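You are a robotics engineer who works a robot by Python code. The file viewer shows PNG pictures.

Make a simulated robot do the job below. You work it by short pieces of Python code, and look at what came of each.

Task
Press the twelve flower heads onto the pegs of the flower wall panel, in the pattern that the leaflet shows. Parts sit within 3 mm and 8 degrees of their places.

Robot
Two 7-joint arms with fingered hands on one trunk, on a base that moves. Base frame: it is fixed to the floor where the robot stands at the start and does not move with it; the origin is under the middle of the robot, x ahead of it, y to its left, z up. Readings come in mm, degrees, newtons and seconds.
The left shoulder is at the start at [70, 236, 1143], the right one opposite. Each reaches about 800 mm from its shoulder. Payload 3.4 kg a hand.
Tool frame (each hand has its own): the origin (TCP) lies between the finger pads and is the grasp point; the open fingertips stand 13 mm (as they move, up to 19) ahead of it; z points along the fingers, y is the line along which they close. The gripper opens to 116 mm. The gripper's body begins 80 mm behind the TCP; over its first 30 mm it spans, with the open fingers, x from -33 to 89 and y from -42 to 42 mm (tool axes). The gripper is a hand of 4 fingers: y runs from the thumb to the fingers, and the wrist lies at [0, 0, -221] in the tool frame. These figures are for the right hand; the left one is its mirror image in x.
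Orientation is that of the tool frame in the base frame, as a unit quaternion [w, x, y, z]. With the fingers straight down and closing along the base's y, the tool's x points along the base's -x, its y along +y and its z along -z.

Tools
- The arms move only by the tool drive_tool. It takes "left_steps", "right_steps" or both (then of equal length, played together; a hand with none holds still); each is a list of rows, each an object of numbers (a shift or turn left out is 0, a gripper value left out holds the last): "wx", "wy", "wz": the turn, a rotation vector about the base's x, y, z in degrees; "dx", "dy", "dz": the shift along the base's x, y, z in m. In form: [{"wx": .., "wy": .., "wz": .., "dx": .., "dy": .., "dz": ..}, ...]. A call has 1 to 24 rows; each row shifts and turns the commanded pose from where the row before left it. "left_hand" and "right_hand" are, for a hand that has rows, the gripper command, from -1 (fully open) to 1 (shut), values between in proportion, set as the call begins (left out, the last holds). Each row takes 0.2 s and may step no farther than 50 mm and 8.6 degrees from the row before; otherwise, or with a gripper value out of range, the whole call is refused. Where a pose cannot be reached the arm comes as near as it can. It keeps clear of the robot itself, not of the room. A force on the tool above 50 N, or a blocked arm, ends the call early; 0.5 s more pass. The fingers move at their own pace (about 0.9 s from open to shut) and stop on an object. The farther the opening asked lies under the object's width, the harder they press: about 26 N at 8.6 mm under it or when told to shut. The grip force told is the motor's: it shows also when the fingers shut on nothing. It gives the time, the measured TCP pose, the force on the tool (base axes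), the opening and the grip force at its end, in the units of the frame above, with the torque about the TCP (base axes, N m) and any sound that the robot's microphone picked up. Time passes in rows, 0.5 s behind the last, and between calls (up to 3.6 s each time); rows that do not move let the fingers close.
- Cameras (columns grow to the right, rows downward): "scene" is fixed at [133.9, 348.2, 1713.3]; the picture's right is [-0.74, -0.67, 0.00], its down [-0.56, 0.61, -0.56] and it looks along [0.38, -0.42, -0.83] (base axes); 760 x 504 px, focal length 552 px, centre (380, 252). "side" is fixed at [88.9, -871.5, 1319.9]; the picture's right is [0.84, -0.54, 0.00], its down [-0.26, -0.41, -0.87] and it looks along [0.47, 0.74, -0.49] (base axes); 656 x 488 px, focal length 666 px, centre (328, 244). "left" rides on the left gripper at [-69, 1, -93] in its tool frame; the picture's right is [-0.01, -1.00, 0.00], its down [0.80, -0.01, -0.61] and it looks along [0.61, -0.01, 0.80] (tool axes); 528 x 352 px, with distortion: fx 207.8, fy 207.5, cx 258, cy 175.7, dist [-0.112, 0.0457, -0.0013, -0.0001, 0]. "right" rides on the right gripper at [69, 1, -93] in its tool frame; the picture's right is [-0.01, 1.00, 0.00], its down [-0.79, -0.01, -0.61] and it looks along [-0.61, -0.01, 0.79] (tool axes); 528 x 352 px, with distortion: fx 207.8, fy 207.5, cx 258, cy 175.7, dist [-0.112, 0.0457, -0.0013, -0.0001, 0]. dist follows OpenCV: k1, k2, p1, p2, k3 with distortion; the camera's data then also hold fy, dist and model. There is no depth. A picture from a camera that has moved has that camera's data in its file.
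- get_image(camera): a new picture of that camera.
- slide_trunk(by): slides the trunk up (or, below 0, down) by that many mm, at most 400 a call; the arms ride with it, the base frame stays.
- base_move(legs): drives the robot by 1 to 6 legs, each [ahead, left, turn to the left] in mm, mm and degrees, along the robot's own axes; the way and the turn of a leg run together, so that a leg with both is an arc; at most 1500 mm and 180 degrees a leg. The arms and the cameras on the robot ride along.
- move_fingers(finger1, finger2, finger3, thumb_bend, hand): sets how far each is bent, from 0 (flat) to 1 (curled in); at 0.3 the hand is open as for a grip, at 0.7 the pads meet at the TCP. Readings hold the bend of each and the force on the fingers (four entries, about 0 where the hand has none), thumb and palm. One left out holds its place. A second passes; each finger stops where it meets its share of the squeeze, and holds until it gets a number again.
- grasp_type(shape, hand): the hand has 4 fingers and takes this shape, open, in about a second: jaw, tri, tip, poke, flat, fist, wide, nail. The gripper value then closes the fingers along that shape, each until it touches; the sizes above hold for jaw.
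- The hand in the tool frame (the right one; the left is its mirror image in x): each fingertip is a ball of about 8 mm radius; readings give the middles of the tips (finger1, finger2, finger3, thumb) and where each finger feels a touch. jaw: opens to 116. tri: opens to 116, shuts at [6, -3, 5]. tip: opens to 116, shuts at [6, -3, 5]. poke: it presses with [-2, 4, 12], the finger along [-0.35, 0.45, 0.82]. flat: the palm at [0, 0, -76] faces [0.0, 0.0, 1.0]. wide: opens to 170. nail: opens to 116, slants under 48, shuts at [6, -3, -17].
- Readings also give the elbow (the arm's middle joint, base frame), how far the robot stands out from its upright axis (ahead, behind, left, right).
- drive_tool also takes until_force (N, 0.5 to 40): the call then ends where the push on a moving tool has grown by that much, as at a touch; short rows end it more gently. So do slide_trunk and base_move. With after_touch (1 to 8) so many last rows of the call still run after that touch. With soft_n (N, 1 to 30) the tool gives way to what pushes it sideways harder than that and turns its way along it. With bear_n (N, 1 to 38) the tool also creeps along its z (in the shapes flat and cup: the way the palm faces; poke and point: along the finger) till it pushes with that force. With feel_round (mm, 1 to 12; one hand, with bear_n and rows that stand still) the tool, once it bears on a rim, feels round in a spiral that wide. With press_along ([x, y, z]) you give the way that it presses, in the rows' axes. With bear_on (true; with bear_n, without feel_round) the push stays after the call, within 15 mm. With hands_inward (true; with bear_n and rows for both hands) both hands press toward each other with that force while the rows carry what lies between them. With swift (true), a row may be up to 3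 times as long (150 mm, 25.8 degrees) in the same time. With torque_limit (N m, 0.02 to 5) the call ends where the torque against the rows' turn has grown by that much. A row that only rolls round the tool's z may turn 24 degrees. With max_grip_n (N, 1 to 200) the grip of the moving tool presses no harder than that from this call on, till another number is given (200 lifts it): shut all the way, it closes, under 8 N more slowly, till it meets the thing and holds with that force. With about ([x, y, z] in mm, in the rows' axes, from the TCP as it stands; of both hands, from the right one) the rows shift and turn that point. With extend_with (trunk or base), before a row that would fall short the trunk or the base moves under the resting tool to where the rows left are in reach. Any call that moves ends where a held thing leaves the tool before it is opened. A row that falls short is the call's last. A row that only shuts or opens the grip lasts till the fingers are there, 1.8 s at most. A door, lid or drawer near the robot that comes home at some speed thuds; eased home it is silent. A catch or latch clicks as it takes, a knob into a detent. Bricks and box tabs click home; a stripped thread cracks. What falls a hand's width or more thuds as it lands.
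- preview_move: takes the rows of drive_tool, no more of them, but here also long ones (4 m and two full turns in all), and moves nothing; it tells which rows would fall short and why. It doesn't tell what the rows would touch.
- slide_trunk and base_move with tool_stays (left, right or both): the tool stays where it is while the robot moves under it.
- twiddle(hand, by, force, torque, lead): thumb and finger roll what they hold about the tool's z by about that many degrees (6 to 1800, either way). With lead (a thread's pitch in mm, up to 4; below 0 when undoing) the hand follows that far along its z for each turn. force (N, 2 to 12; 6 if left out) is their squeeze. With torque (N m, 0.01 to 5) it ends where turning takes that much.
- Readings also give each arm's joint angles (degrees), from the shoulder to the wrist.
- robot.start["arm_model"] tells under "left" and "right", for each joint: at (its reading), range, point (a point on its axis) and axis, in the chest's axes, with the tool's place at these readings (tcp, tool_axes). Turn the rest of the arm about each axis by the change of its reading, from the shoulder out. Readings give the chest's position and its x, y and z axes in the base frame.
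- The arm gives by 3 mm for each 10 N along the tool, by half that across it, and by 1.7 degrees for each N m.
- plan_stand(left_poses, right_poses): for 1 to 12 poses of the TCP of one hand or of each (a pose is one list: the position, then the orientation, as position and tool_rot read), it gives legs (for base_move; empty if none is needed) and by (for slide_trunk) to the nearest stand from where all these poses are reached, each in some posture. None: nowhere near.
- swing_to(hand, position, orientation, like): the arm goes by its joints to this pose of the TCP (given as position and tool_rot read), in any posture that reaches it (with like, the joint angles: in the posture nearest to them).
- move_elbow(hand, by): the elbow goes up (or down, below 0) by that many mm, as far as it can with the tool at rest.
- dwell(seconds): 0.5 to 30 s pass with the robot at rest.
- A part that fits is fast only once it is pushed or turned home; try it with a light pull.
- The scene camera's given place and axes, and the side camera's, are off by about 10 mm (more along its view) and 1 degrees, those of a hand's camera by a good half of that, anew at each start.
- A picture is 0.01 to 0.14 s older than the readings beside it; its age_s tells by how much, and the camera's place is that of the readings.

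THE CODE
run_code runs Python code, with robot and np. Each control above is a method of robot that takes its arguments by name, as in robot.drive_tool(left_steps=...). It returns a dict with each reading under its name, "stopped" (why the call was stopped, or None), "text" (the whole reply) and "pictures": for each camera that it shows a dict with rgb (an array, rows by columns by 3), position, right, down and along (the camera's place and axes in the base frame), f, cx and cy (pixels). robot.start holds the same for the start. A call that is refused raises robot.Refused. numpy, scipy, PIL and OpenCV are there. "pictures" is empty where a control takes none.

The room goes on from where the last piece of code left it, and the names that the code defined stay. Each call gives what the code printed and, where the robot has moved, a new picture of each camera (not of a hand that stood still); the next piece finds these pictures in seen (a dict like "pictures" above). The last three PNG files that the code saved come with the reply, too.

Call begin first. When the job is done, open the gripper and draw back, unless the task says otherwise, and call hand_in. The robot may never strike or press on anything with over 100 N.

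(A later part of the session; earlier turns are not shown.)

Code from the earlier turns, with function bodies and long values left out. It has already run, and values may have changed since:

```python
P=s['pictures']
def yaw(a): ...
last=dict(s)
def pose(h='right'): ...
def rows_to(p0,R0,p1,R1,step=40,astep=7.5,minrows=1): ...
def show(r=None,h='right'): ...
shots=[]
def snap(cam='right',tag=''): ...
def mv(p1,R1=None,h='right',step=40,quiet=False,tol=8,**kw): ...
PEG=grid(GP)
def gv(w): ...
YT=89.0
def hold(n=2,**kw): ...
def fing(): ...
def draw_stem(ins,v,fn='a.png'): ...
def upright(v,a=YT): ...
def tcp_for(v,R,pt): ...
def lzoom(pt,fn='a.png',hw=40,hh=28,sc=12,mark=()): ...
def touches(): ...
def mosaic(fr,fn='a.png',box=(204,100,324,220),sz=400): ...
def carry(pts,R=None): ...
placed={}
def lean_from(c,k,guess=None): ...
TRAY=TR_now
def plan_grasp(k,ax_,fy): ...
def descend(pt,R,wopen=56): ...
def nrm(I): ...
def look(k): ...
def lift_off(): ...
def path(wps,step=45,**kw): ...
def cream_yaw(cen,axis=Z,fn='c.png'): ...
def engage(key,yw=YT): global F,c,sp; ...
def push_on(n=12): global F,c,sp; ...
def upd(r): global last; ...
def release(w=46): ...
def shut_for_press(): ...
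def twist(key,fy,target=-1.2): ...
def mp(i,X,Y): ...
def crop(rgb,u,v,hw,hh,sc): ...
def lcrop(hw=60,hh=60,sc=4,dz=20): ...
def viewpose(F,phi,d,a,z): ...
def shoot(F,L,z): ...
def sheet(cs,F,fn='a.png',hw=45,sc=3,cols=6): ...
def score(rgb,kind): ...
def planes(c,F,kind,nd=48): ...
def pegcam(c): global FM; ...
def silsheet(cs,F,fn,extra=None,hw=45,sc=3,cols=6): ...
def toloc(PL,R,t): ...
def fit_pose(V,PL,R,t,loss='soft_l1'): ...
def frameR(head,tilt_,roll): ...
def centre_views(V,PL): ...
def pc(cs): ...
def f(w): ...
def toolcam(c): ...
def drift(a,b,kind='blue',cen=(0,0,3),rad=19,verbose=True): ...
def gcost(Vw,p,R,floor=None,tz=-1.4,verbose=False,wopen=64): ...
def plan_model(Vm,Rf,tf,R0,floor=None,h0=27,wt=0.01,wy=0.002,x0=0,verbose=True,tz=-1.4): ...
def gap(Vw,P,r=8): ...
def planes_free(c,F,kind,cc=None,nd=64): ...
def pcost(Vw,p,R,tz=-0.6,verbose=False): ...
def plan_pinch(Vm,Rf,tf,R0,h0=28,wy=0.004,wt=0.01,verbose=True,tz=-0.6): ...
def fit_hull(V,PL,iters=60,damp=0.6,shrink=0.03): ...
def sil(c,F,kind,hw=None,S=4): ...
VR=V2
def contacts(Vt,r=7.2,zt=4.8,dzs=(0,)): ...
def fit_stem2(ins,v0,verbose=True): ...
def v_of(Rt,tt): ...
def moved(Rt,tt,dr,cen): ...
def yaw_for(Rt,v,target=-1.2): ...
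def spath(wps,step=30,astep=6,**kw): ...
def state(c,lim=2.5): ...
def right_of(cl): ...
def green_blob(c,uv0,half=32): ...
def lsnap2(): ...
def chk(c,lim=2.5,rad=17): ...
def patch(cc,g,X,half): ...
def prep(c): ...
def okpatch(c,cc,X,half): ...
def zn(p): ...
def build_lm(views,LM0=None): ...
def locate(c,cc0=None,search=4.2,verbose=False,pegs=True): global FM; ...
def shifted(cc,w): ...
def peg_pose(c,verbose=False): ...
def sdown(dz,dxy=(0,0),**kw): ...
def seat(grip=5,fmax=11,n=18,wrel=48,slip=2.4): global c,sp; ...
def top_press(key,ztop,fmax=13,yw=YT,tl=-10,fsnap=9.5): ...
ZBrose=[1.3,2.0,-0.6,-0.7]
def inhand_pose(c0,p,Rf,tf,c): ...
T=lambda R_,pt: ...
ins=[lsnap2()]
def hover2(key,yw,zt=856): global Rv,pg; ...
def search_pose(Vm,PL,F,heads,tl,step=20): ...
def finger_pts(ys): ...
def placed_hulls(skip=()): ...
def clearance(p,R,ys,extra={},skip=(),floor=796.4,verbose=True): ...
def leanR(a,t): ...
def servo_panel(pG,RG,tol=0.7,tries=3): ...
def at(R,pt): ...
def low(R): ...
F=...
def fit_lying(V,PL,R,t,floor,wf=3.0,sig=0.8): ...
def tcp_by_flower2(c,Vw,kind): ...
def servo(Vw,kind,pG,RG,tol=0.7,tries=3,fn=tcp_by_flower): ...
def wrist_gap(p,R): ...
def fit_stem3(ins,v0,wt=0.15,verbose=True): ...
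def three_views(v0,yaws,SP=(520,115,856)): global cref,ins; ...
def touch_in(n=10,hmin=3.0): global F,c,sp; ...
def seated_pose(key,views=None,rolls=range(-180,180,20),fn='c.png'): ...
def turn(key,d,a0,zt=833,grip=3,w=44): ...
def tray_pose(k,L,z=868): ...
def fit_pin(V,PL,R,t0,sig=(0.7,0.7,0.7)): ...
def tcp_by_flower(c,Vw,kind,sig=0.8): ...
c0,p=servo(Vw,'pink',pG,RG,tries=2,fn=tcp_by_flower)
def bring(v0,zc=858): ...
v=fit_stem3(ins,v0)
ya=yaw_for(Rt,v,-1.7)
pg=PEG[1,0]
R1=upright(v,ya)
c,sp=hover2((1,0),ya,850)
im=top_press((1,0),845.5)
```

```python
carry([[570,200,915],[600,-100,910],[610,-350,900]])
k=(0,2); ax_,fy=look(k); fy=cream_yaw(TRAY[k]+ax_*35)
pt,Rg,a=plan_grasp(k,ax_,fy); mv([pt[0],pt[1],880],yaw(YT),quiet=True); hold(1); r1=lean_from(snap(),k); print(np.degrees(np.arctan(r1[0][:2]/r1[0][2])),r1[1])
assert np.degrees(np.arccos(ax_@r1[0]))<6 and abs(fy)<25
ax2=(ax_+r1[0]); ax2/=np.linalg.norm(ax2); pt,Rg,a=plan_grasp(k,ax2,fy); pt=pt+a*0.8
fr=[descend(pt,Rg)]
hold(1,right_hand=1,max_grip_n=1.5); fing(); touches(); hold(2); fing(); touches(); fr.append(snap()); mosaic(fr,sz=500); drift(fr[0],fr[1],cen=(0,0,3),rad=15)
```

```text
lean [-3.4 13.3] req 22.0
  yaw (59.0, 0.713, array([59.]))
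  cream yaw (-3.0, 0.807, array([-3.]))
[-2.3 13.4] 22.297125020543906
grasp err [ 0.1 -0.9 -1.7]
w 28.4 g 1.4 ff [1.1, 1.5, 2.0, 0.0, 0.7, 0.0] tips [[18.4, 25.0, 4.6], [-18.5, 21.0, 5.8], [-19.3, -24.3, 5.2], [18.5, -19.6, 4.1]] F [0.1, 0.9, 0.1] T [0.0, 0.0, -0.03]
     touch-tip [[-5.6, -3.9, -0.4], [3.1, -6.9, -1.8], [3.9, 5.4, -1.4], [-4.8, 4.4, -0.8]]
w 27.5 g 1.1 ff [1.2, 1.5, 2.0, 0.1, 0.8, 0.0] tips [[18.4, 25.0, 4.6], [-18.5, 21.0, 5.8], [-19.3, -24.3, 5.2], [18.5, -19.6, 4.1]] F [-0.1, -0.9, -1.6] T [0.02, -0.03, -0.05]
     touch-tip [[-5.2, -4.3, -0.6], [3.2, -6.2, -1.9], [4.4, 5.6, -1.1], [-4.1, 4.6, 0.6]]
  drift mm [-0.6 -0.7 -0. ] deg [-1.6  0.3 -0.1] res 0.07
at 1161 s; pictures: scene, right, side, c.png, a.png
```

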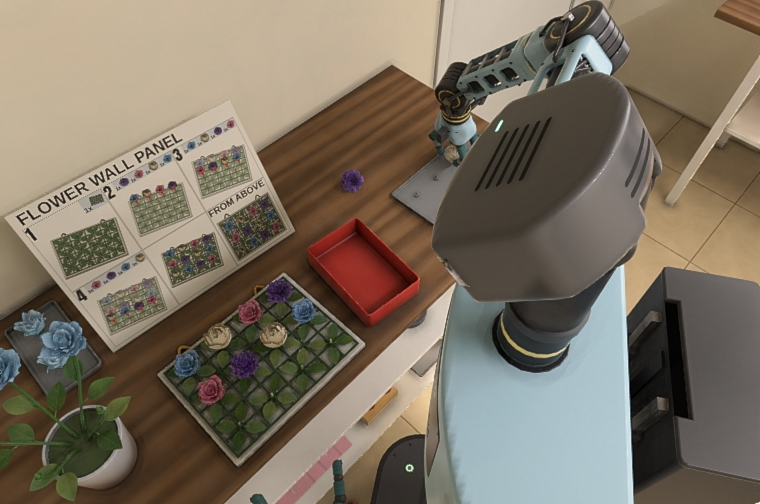

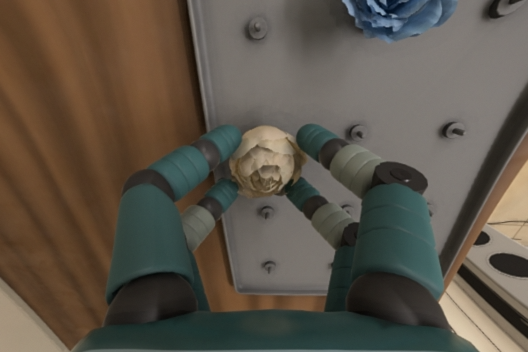

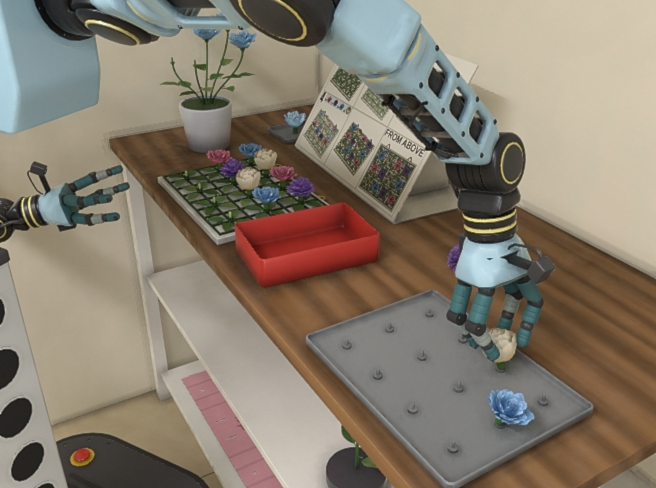

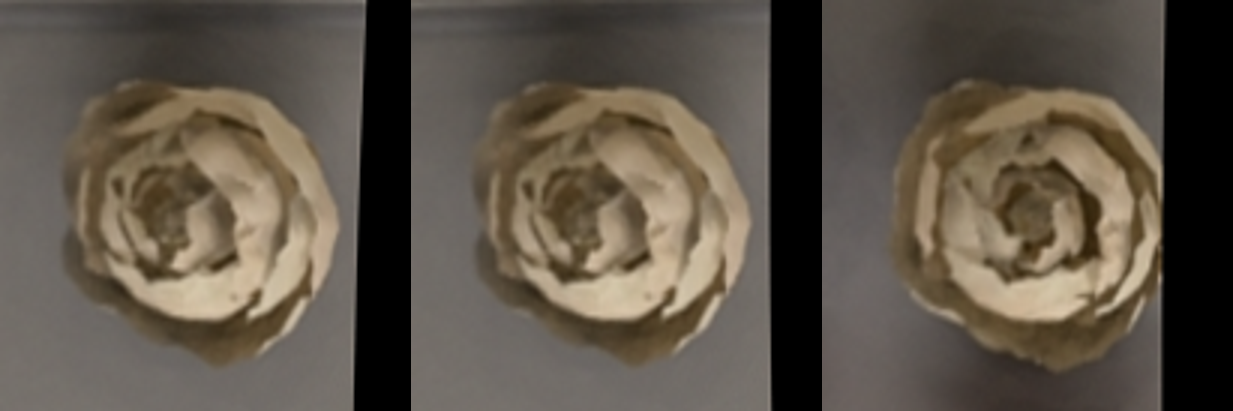

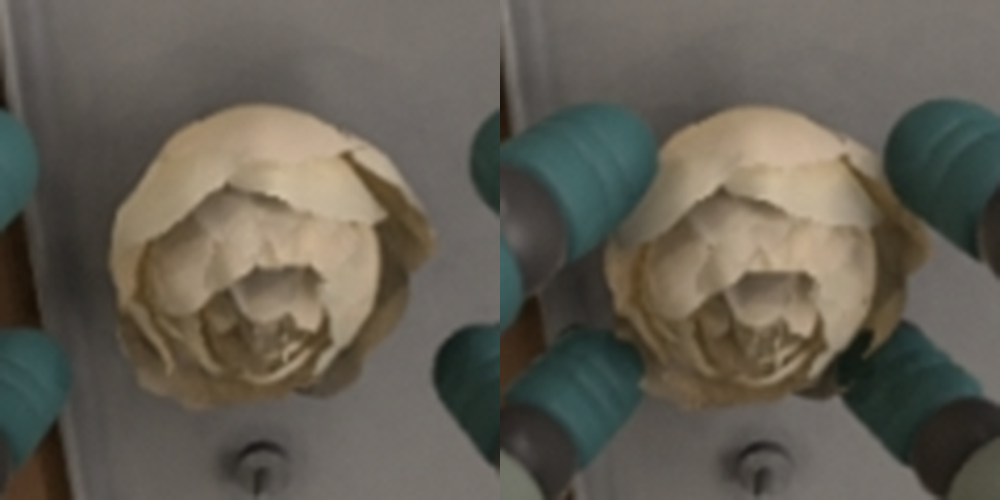

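```python
CEN=np.array([0,0,3.]); cg=fr[-1]
lift_off(); chk(snap())
v0=np.array([2.,0,40.,1,-1]); bring(v0); three_views(v0,(172,38,YT))
v=fit_stem3(ins,v0,wt=0.08); draw_stem(ins,v,'a.png'); ya=YT-1.5
assert np.linalg.norm(v[:3]-v0[:3])<6
R1=upright(v,ya); spath([(tcp_for(v,R1,[503,170,858]),R1),(tcp_for(v,R1,[500,270,850]),R1)])
c,sp=hover2((2,0),ya,845); print(last['right_joint angles'])
lzoom(pg+[0,0,8],'b.png',hw=20,hh=20,sc=18,mark=[pg,sp]); chk(c);
```

```text
drift mm [ 0.  0. -0.] deg [-0. -0.  0.] res 0.02
   ff [1.1 1.6 1.9 0.8]     touch-tip [[-4.7, -4.8, -1.0], [3.7, -5.8, -0.9], [4.5, 5.1, -0.9], [-4.6, 4.8, -0.3]]
  drift mm [ 0.1  0.1 -0.1] deg [-0.3 -0.  -0.2] res 0.06
   ff [1.4 1.5 1.9 0.8]     touch-tip [[-4.7, -3.9, -0.7], [3.9, -6.5, -1.6], [4.5, 5.1, -1.4], [-4.6, 4.2, 0.2]]
   lm 19 pegs 1 w [3.13, -0.46, -0.26, -0.08, -0.12, -0.52] med 0.17
  drift mm [-0.2 -0.2  0.1] deg [-1.1  0.8  0.3] res 0.12
   ff [1.3 1.4 1.8 1. ]     touch-tip [[-6.1, -4.7, -2.8], [4.0, -5.7, -0.7], [4.0, 5.1, -1.0], [-4.9, 5.0, -0.8]]
   lm 14 pegs 2 w [2.22, 1.15, 0.29, 0.22, 0.1, -0.57] med 0.2
  drift mm [-0.2 -0.1  0. ] deg [-1.   0.6  0.5] res 0.17
   ff [1.3 1.3 1.7 0.8]     touch-tip [[-6.3, -4.8, -3.3], [5.1, -6.8, -1.4], [4.3, 5.4, -0.4], [-4.4, 4.9, 0.7]]
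   lm 11 pegs 1 w [1.43, 0.88, -0.04, 0.02, 0.01, -0.56] med 0.08
  drift mm [-0.1 -0.1 -0.2] deg [-0.8  0.7  0.6] res 0.11
   ff [1.4 1.4 1.8 0.9]     touch-tip [[-6.5, -4.0, -1.8], [4.8, -6.4, -1.1], [5.0, 5.6, -1.1], [-5.3, 5.2, -0.7]]
stem [1.77, -0.49, 40.47, 2.11, -1.27] model [2.0, 0.0, 40.0, 1.0, -1.0] r 4.82 n [42, 42, 42] off [-0.0, 0.0, 0.3, 0.0, 0.0, -0.6, -0.0, -0.0, 0.1, -0.0, -0.1]
   lm 4 pegs 1 w [3.41, 0.76, -0.12, -0.02, -0.1, -0.66] med 0.39
hover [-0.4  0.3 12.9]
      [ 0.2 -0.3  9. ]
  drift mm [ 0.1 -0.  -0.2] deg [0.  0.3 0. ] res 0.04
[61.6, 16.3, -80.6, 91.8, -116.8, 88.9, 105.7]
  drift mm [ 0.1 -0.2 -0.4] deg [-0.8  1.   0.6] res 0.12
   ff [1.2 1.4 1.8 0.8]     touch-tip [[-5.9, -4.4, -3.0], [4.7, -5.8, -0.1], [4.9, 5.5, -0.7], [-5.0, 4.8, -0.5]]
at 1182 s; pictures: scene, right, side, a.png, b.png
```

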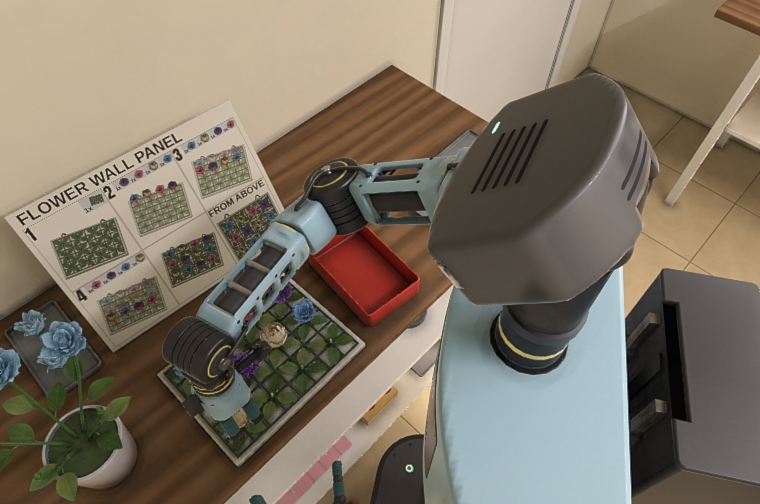

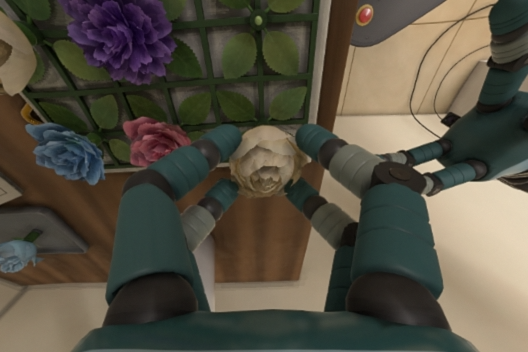

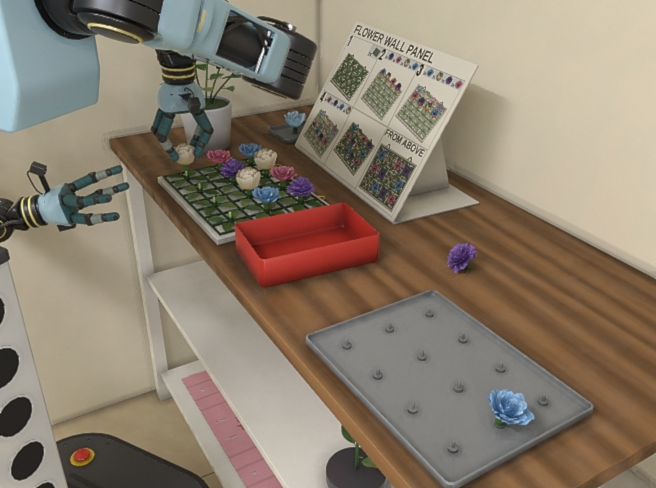

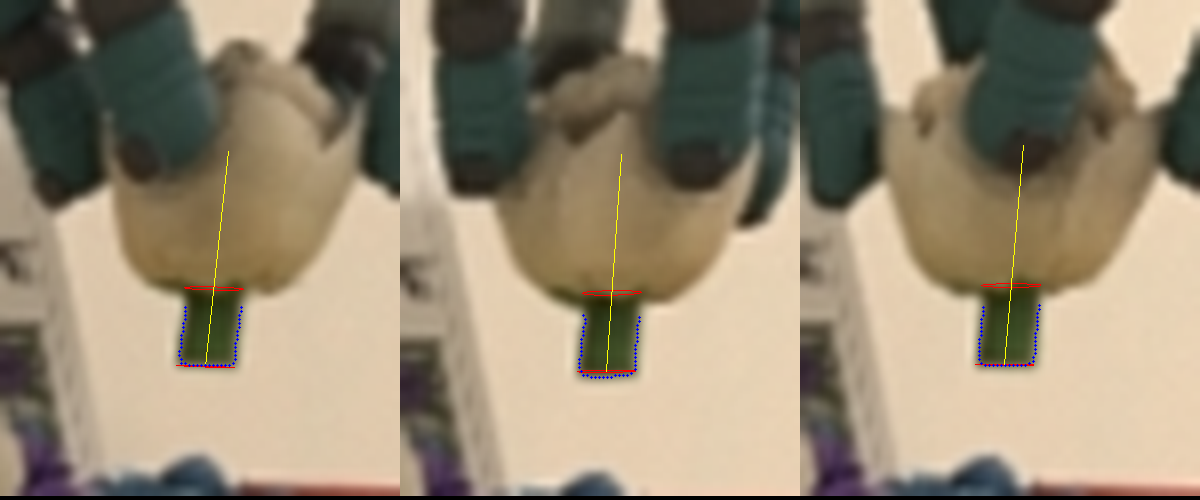

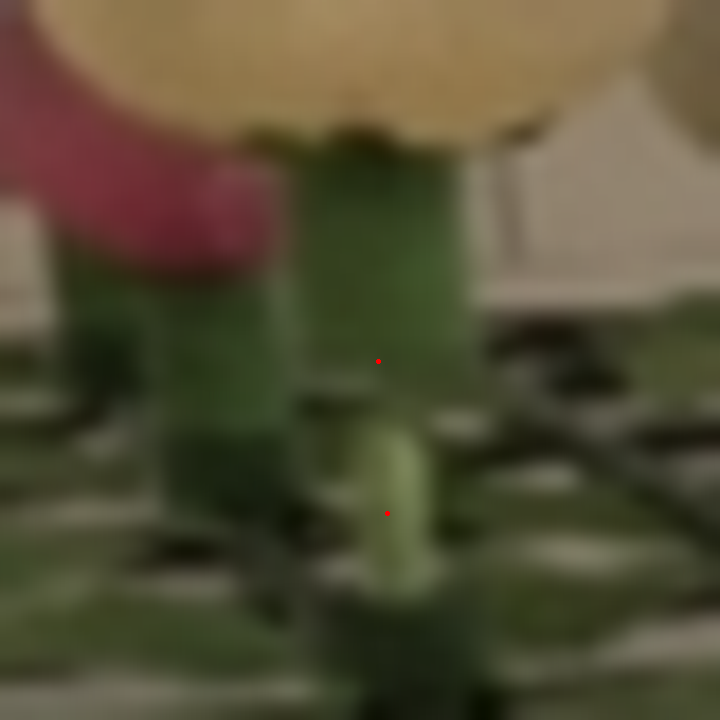

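```python
cref=c; im=touch_in(); im.save('b.png')
if sp[2]-pg[2]<3.9 and F[2]<2.2: seat(4,fmax=10,n=10,wrel=46,slip=2.4)
```

```text
stem [ 0.2 -0.7  9.1] F [ 0.1 -0.6  0.1] ff [1.3 1.4 1.7 0.9] drift [-0.  0.  0.] [-0. -0. -0.]
stem [ 0.7 -0.6  7.6] F [-0.   0.4  0.2] ff [1.2 1.4 1.7 0.9] drift [ 0. -0. -0.] [-0.  0.  0.]
stem [ 0.9 -0.6  8.1] F [-0.2 -0.2 -0.2] ff [1.3 1.4 1.6 0.9] drift [-0.  0.  0.] [-0. -0. -0.]
stem [ 0.2 -0.2  6.7] F [ 0.   0.4 -0. ] ff [1.3 1.4 1.6 0.9] drift [-0. -0. -0.] [-0. -0.  0.]
stem [-0.2  0.5  4.6] F [-0.1 -0.2  0. ] ff [1.2 1.2 1.6 1.1] drift [-0.3  0.1 -0.1] [1. 1. 0.]
stem [0.3 0.4 4.2] F [0.1 0.3 0.3] ff [1.2 1.3 1.7 1. ] drift [-0.1  0.1 -0.2] [0. 1. 0.]
stem [0.5 0.5 2.9] F [ 0.4 -0.1  1.2] ff [1.1 1.4 1.7 0.8] drift [-0.1  0.1 -0.4] [0. 1. 0.]
stem [0.4 1.1 1.8] F [0.5 0.3 1.9] ff [2.6 3.1 3.8 2.8] drift [-0.3 -0.  -1.1] [-0.  1.  0.]
stem [0.6 0.8 0.3] F [0.5 0.5 2.9] ff [2.8 3.4 4.3 2.5] drift [-0.2  0.1 -1.3] [-0.  1.  0.]
stem [0.4 1.1 0. ] F [0.5 0.4 3.4] ff [2.7 3.3 4.2 2.7] drift [-0.3  0.2 -1.3] [-0.  1.  0.]
stem [-0.2  0.9 -1.5] F [1.3 0.7 4.6] ff [2.5 3.2 4.8 2.8] drift [-0.1  0.1 -1.9] [1. 1. 0.]
stem [ 0.3  2.  -1.6] F [0.8 0.3 6.1] ff [2.4 3.7 4.5 2.9] drift [-0.7  0.2 -2.3] [0. 3. 0.]
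     touch-tip [[-4.0, -3.4, -1.0], [3.7, -3.3, -0.1], [4.6, 3.6, -0.7], [-5.2, 3.7, 1.5]]
released no snap
at 1195 s; pictures: scene, right, side, b.png, a.png
```

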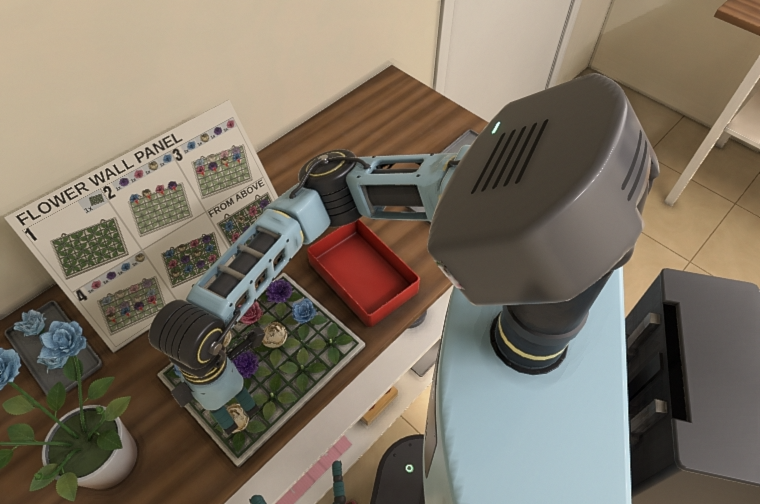

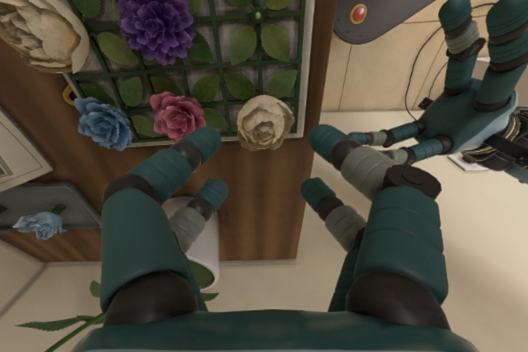

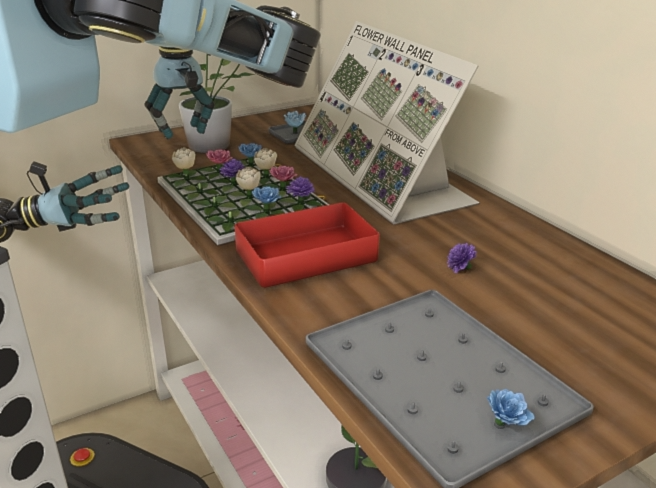

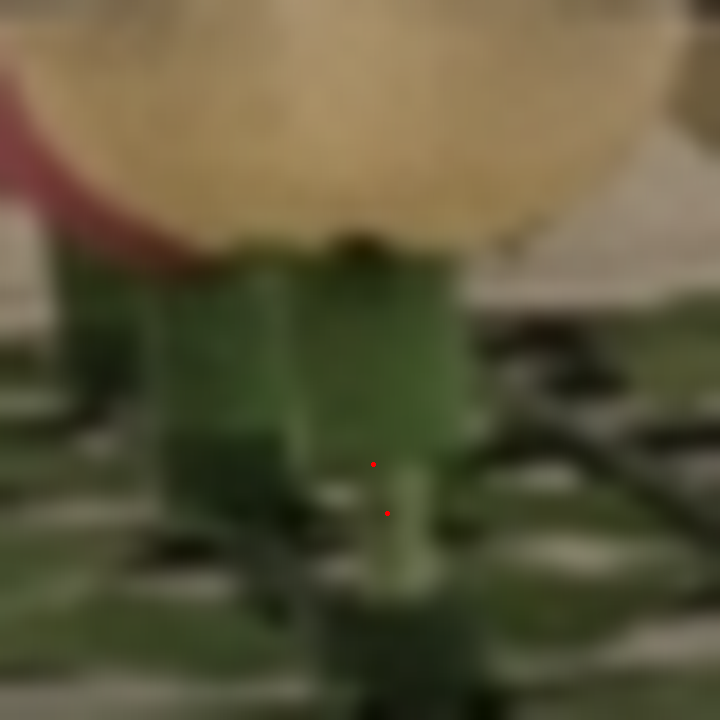

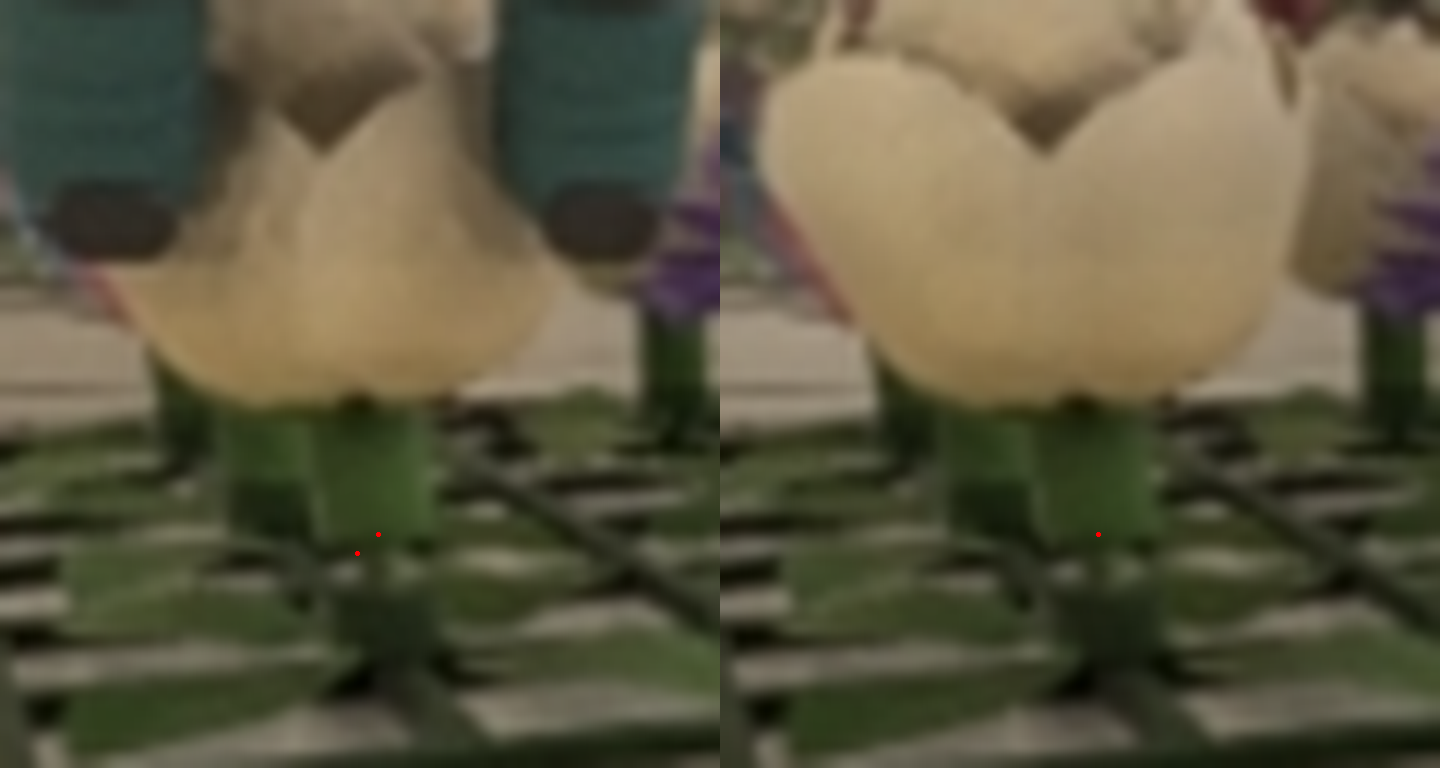

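```python
placed[(2,0)]='cream'
shut_for_press()
top_press((2,0),857.5)
```

```text
   >>> heard: snap at 1205.7
press (pad bottom z, N) [(859.4, -0.6), (857.5, 0.3), (857.1, 3.1), (857.0, 5.7), (855.8, 7.4), (854.5, 6.3), (853.1, 5.9), (851.4, 8.8), (851.2, 10.7)] side [-1.1 -1.4] off [ 0.2 -1.2] SNAP
at 1209 s; pictures: scene, right, side
```

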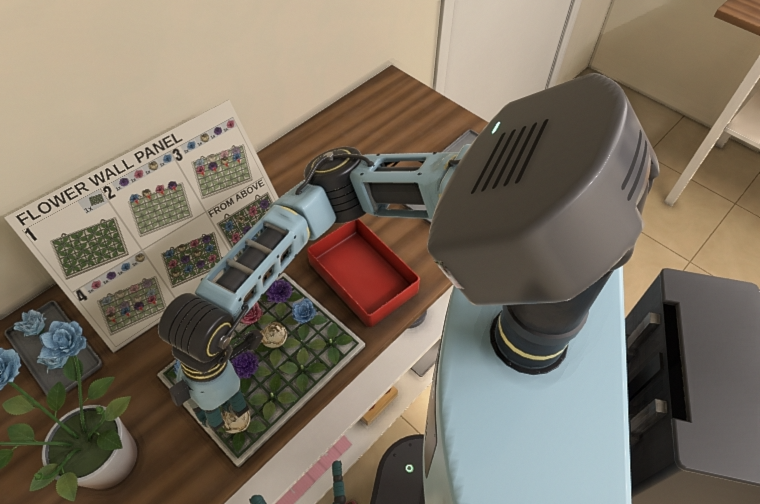

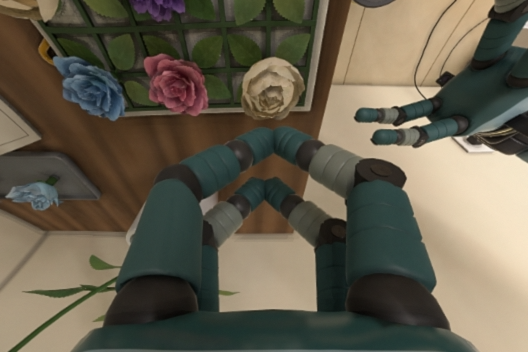

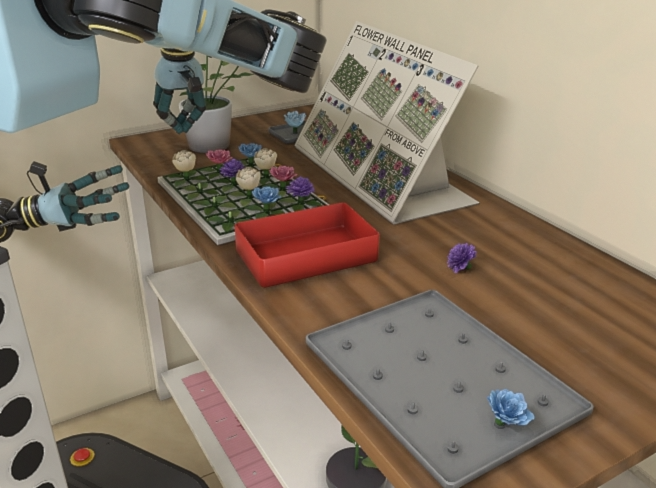

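```python
print(placed, P() if 'P' in globals() and callable(P) else None)
```

```text
{(0, 3): 'purple', (0, 2): 'pink', (0, 1): 'cream', (0, 0): 'blue', (1, 3): 'blue', (1, 2): 'cream', (1, 1): 'purple', (1, 0): 'pink', (2, 0): 'cream'} None
at 1209 s; pictures: none, as the robot has not moved
```

```python
k=(1,3); kind='blue'; ZB=ZBrose
carry([[570,200,915],[600,-100,905],[560,-350,890]])
Rf,tf=tray_pose(k,[(140,120,130),(100,140,95),(89,60,89),(60,50,60)])
rs=[c for c in shots if c.get('cam','right')=='right'][-4:]
print([sorted(c.keys()) for c in rs[-1:]], Rf.as_euler('ZYZ',degrees=True), tf, TRAY[k])
```

```text
[(3.07, [-1.0, 1.0, -0.0], [2.1, -5.9, -0.5]), (3.07, [-1.0, 1.0, -0.0], [2.1, -5.9, -0.5]), (3.07, [-1.0, 1.0, -0.0], [2.1, -5.9, -0.5])]
[['age_s', 'along', 'cam', 'cx', 'cy', 'dist', 'down', 'f', 'fy', 'model', 'position', 'rgb', 'right', 'sil', 'tR', 'tag', 'tp']] [ 51.3   1.  -51.3] [ 549.4 -520.9  783.3] [ 547.4 -515.   783.8]
at 1222 s; pictures: scene, right, side, a.png
```

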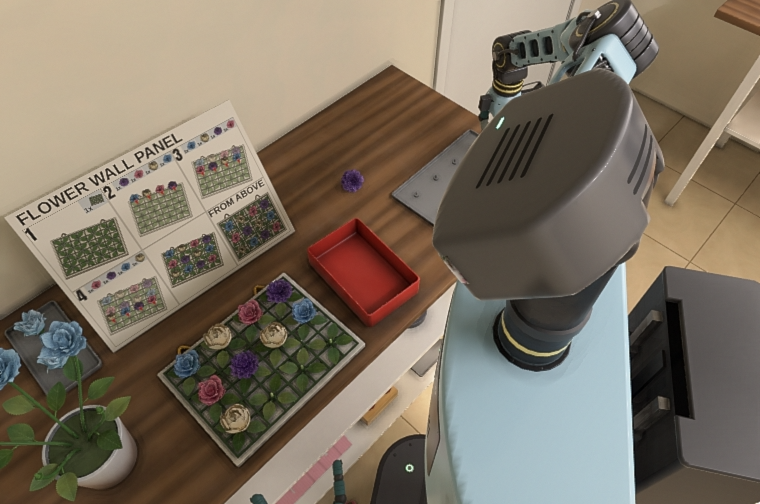

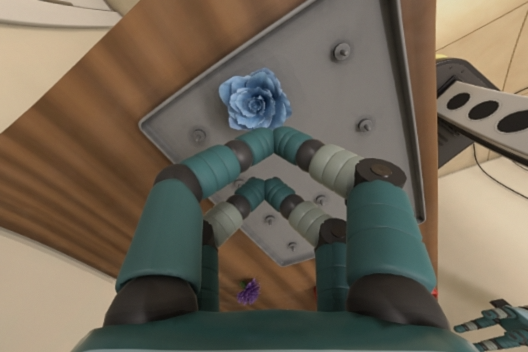

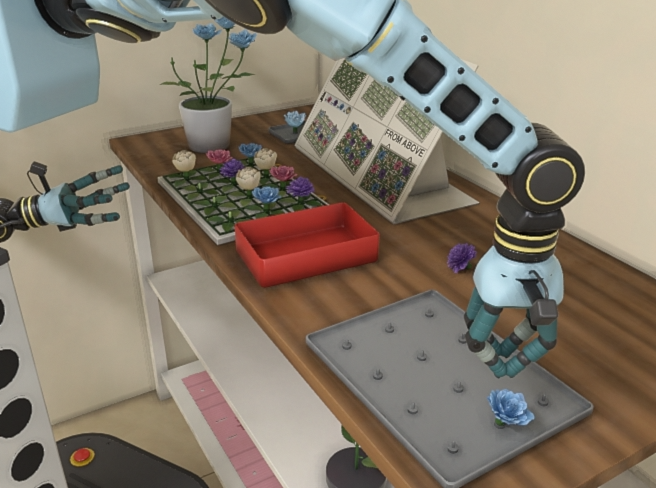

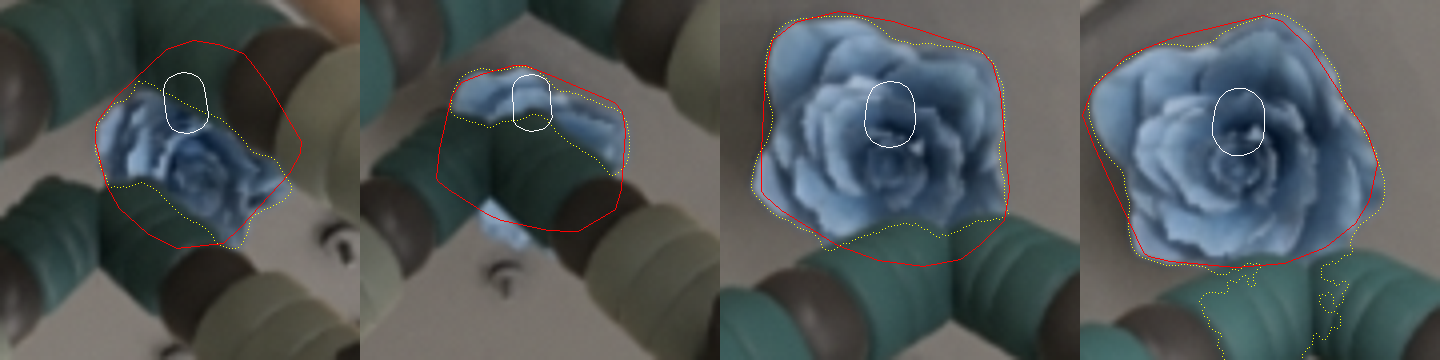

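```python
hold(3,right_hand=-1)
Rf,tf=tray_pose(k,[(60,50,60),(89,60,89),(100,140,95),(140,120,130)])
rs=[c for c in shots if c.get('cam','right')=='right'][-4:]
print(Rf.as_euler('xyz',degrees=True), tf, TRAY[k])
PLt=[planes_free(c,TRAY[k]+[0,0,31],kind) for c in rs]
Rf2,tf2,INF=fit_pin(VR,PLt,Rf,TRAY[k]+[0,0,3.7]); print(Rf2.as_euler('xyz',degrees=True), tf2)
```

```text
[(0.89, [15.0, 6.0, -2.0], [0.2, 2.3, 4.0]), (0.89, [15.0, 6.0, -2.0], [0.2, 2.3, 4.0]), (0.89, [15.0, 6.0, -2.0], [0.2, 2.3, 4.0])]
[15.3  5.5 -1.5] [ 547.6 -512.6  787.8] [ 547.4 -515.   783.8]
rms 0.3 infl 0.62 [12.4  5.8 -1.6] [-0.   1.  -0.2]
[12.4  5.8 -1.6] [ 547.4 -514.   787.3]
at 1230 s; pictures: scene, right, side, a.png
```

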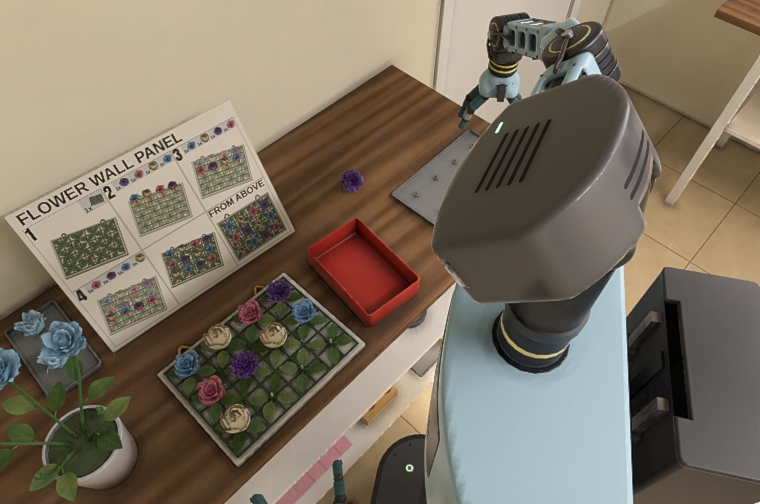

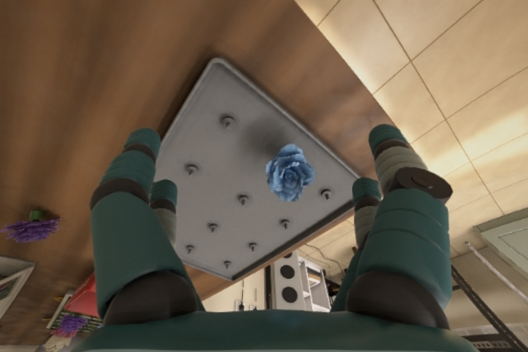

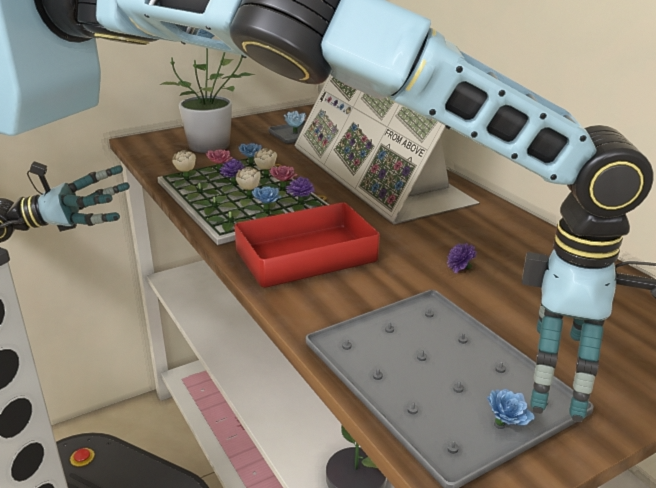

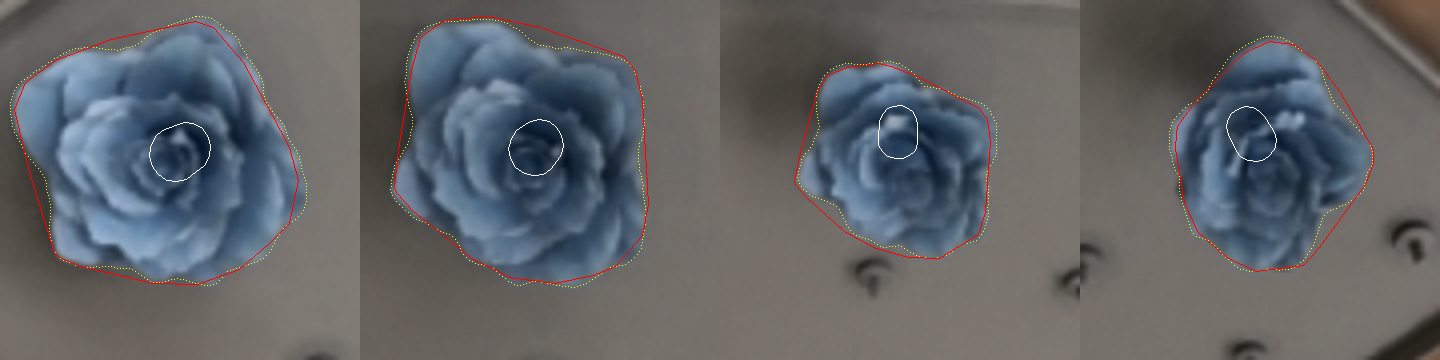

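```python
Rf,tf=Rf2,tf2
pG,RG,_=plan_model(VR,Rf,tf,Rf*yaw(90),h0=28,wy=0.05,wt=0.02,tz=-0.7); Vw=Rf.apply(VR)+tf; ax=RG.apply([0,0,1.])
print(pG,RG.as_euler('ZYX',degrees=True))
path([(pG-ax*45+[0,0,5],RG),(pG-ax*28,RG)],step=20,right_hand=gv(58),max_grip_n=1.5)
c0,p=servo(Vw,kind,pG,RG,tries=2,fn=tcp_by_flower); pcur=p.copy()
hold(1,right_hand=1,max_grip_n=1.5); hold(2); fing(); touches(); cg=snap(); CEN=np.array([0,0,3.])
print(drift(c0,cg,cen=CEN))
```

```text
y [ 22.3  28.5 -25.3 -27. ] 
 touch [[-5.1, -4.9, -1.1], [3.3, -6.3, -0.8], [4.9, 5.1, -1.2], [-3.0, 6.5, -0.5]] 
 z at 2 higher [0.9 0.3 0.6 1.3] 2 lower [-2.1 -2.4 -2.2 -2.1] floor gap 0 cost 1.2
 w [ 1.2  1.  -1.2 -1.5 -4.1  0.9] stem in tool [ 0.8 -1.5 34. ] [ 0.1 -0.1  1. ]
[ 550.5 -525.3  819.3] [-95.8  20.2 170.2]
.0, 0.0, 0.1, 0.0, 0.0, 0.1]
right_fingertips: [[19.1, 37.1, 5.6], [-19.3, 37.2, 5.6], [-19.3, -37.3, 4.7], [18.1, -37.0, 4.6]]
right_joint angles: [44.6, 86.6, -145.8, 20.4, 11.8, 81.0, -75.5]
right_elbow: [449.7, -331.5, 1171.7]
right hand out of reach, approached as far as the arm can: row 5 (row 5: joint 3 at its end (1 is at the shoulder); short by 5.0 mm and 6.0 degrees)
right joints allow a turn about the tool's z of: [240.0, -100.0]
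trunk travel left (down, up): [-715.0, 225.0]
robot x, y, heading: [125.7, 73.4, 30.2]
stands out: [374.0, 263.0, 479.0, 869.0]
chest position: [132.6, 69.3, 1211.5]
chest axes: [[0.8646, 0.5025, -0.0007], [-0.5025, 0.8646, 0.0015], [0.0013, -0.001, 1.0]]
Traceback (most recent call last):
  File "code182", line 4, in <module>
    path([(pG-ax*45+[0,0,5],RG),(pG-ax*28,RG)],step=20,right_hand=gv(58),max_grip_n=1.5)
    ~~~~^^^^^^^^^^^^^^^^^^^^^^^^^^^^^^^^^^^^^^^^^^^^^^^^^^^^^^^^^^^^^^^^^^^^^^^^^^^^^^^^
  File "code73", line 24, in path
    if np.linalg.norm(pose()[0]-p)>8: print(last['text'][-700:]); raise RuntimeError('short')
                                                                  ^^^^^^^^^^^^^^^^^^^^^^^^^^^
RuntimeError: short
at 1232 s; pictures: scene, right, side
```

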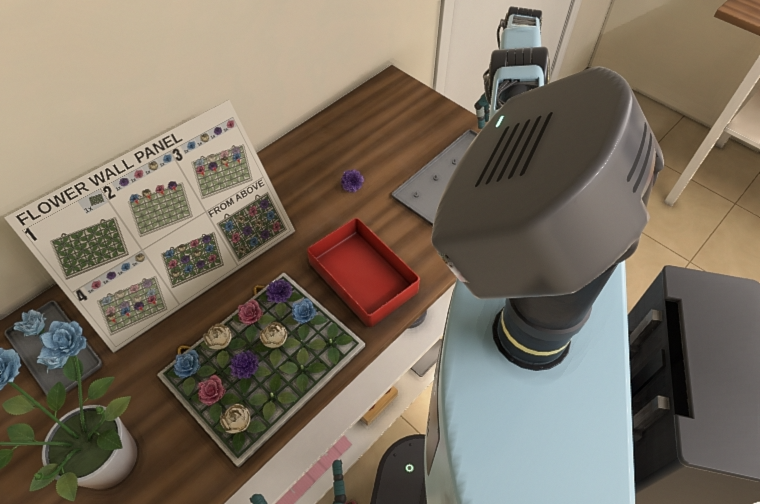

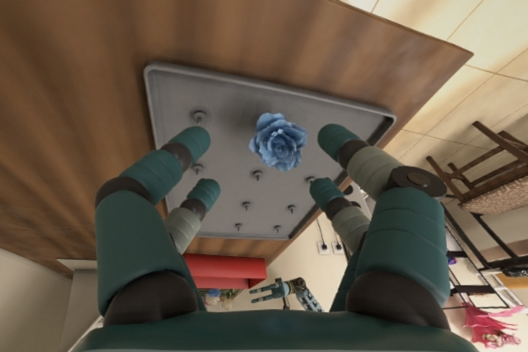

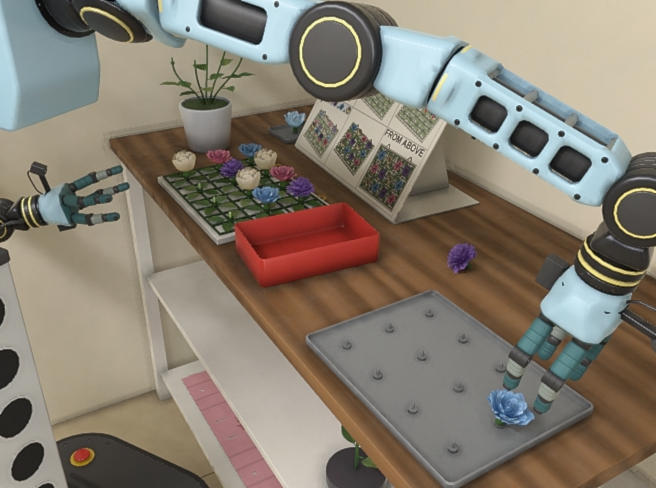

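```python
p,R=pose(); print(p,R.as_euler('ZYX',degrees=True),last['right_joint angles'])
for tgt in (pG-ax*28,pG):
    r=robot.preview_move(right_steps=rows_to(p,R,tgt,RG,20,8)); print(r['text'][-700:] if isinstance(r,dict) else r)
print([ (j['at'],j['range']) for j in robot.start['arm_model']['right']['joints']] if 'joints' in robot.start['arm_model']['right'] else robot.start['arm_model']['right'])
```

```text
[ 571.6 -540.8  865.3] [-76.5  13.  176.3] [44.6, 86.6, -145.8, 20.4, 11.8, 81.0, -75.5]
right hand would fall short: row 1, 2, 3 (row 1: joint 3 at its end (1 is at the shoulder); short by 7.0 mm and 5.0 degrees; no clear posture reaches the last pose from here; it does with the base -71.0 mm ahead and -71.0 to the left; it does with the tool turned by [-23.0, -19.0, -4.0] degrees about the base axes; with extend_with the robot looks for a place from which the rows are in reach)
right fingertips at the last pose, as now bent (base frame): [[514.0, -550.0, 841.0], [518.0, -514.0, 854.0], [591.0, -517.0, 842.0], [588.0, -552.0, 830.0]]
right hand would fall short: row 1, 2, 3 (row 1: joint 3 at its end (1 is at the shoulder); short by 8.0 mm and 3.0 degrees; the last pose is in reach with the trunk moved by -100.0 mm; with extend_with the robot looks for a place from which the rows are in reach)
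right fingertips at the last pose, as now bent (base frame): [[511.0, -540.0, 815.0], [514.0, -504.0, 828.0], [587.0, -507.0, 816.0], [584.0, -542.0, 804.0]]
{'at': [13.27, 118.69, 4.5, 118.05, -56.55, 92.32, 116.46], 'range': [[-66.0, 170.0], [-23.0, 147.0], [-147.0, 147.0], [2.0, 144.0], [-164.0, 164.0], [-115.0, 115.0], [-172.0, 172.0]], 'point': [[67.3, -167.5, 0.5], [67.3, -234.4, 0.6], [58.2, -306.3, 39.0], [64.2, -473.0, 137.2], [161.1, -451.4, 157.3], [345.6, -359.4, 166.1], [345.8, -359.5, 111.1]], 'axis': [[0.0, -1.0, 0.0015], [-0.9728, -0.0003, -0.2318], [-0.1113, -0.8765, 0.4684], [-0.279, 0.4799, 0.8318], [0.8941, 0.4458, 0.0427], [-0.4461, 0.895, -0.0033], [0.0035, -0.002, -1.0]], 'slides': [False, False, False, False, False, False, False], 'tcp': [346.4, -359.8, -55.4], 'tool_axes': [[-1.0, -0.0005, -0.0035], [-0.0005, 1.0, -0.002], [0.0035, -0.002, -1.0]]}
at 1232 s; pictures: scene, side
```

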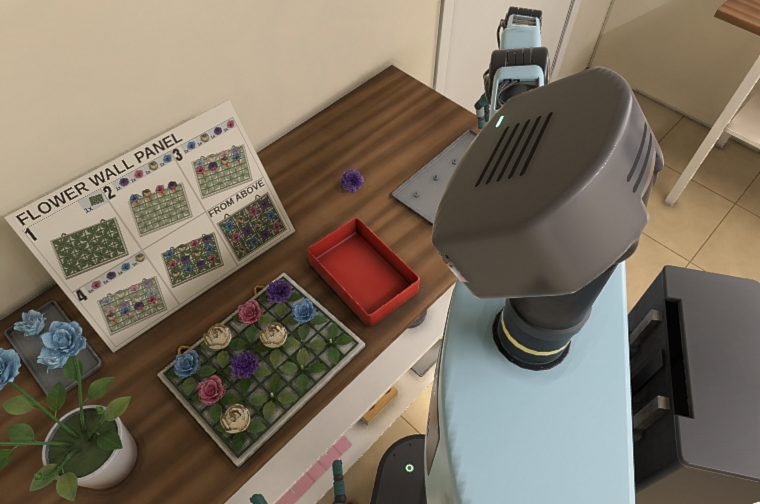

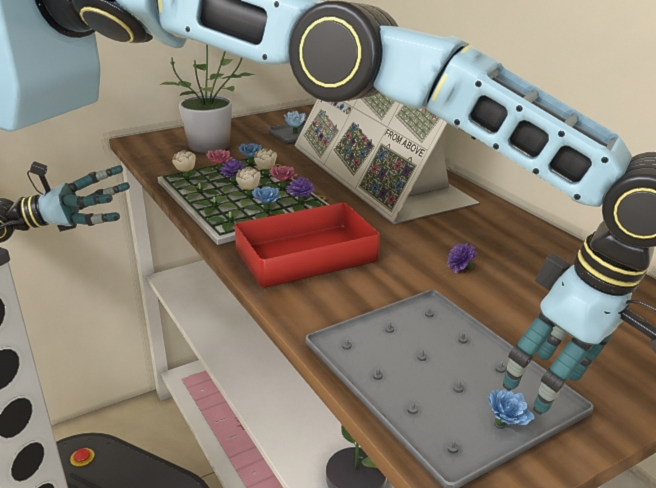

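```python
LP0=(np.array(last['left_position']) if 'left_position' in last else None); print([k_ for k_ in last.keys() if k_.startswith('left')], last['chest position'])
Lj0=list(last['left_joint angles'])
path([([555,-505,875],yaw(YT))],step=20)
upd(robot.slide_trunk(by=-90,tool_stays='right')); print(last['stopped'],last['chest position'],pose()[0],last['right_joint angles'],last['right_elbow'])
p,R=pose()
r=robot.preview_move(right_steps=rows_to(p,R,pG-ax*40,RG,20,8)+rows_to(pG-ax*40,RG,pG,RG,20,8)); print(r['text'][-700:])
```

```text
['left_position', 'left_tool_rot', 'left_force', 'left_ft_torque', 'left_width', 'left_grip_force', 'left_shape', 'left_bend', 'left_finger forces', 'left_fingertips', 'left_joint angles', 'left_elbow'] [132.6, 69.3, 1211.5]
None [132.4, 68.6, 1117.2] [ 554.7 -503.1  874.2] [24.3, 130.8, -90.3, 82.2, -30.8, 52.9, -39.4] [367.5, -322.4, 1263.1]
right hand would fall short: row 3 (row 3: the arm is stretched; short by 4.0 mm and 2.0 degrees; another posture of the arm reaches the last pose; with extend_with the robot looks for a place from which the rows are in reach)
right fingertips at the last pose, as now bent (base frame): [[511.0, -540.0, 815.0], [515.0, -505.0, 828.0], [588.0, -508.0, 816.0], [584.0, -542.0, 803.0]]
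at 1236 s; pictures: scene, right, left, side
```

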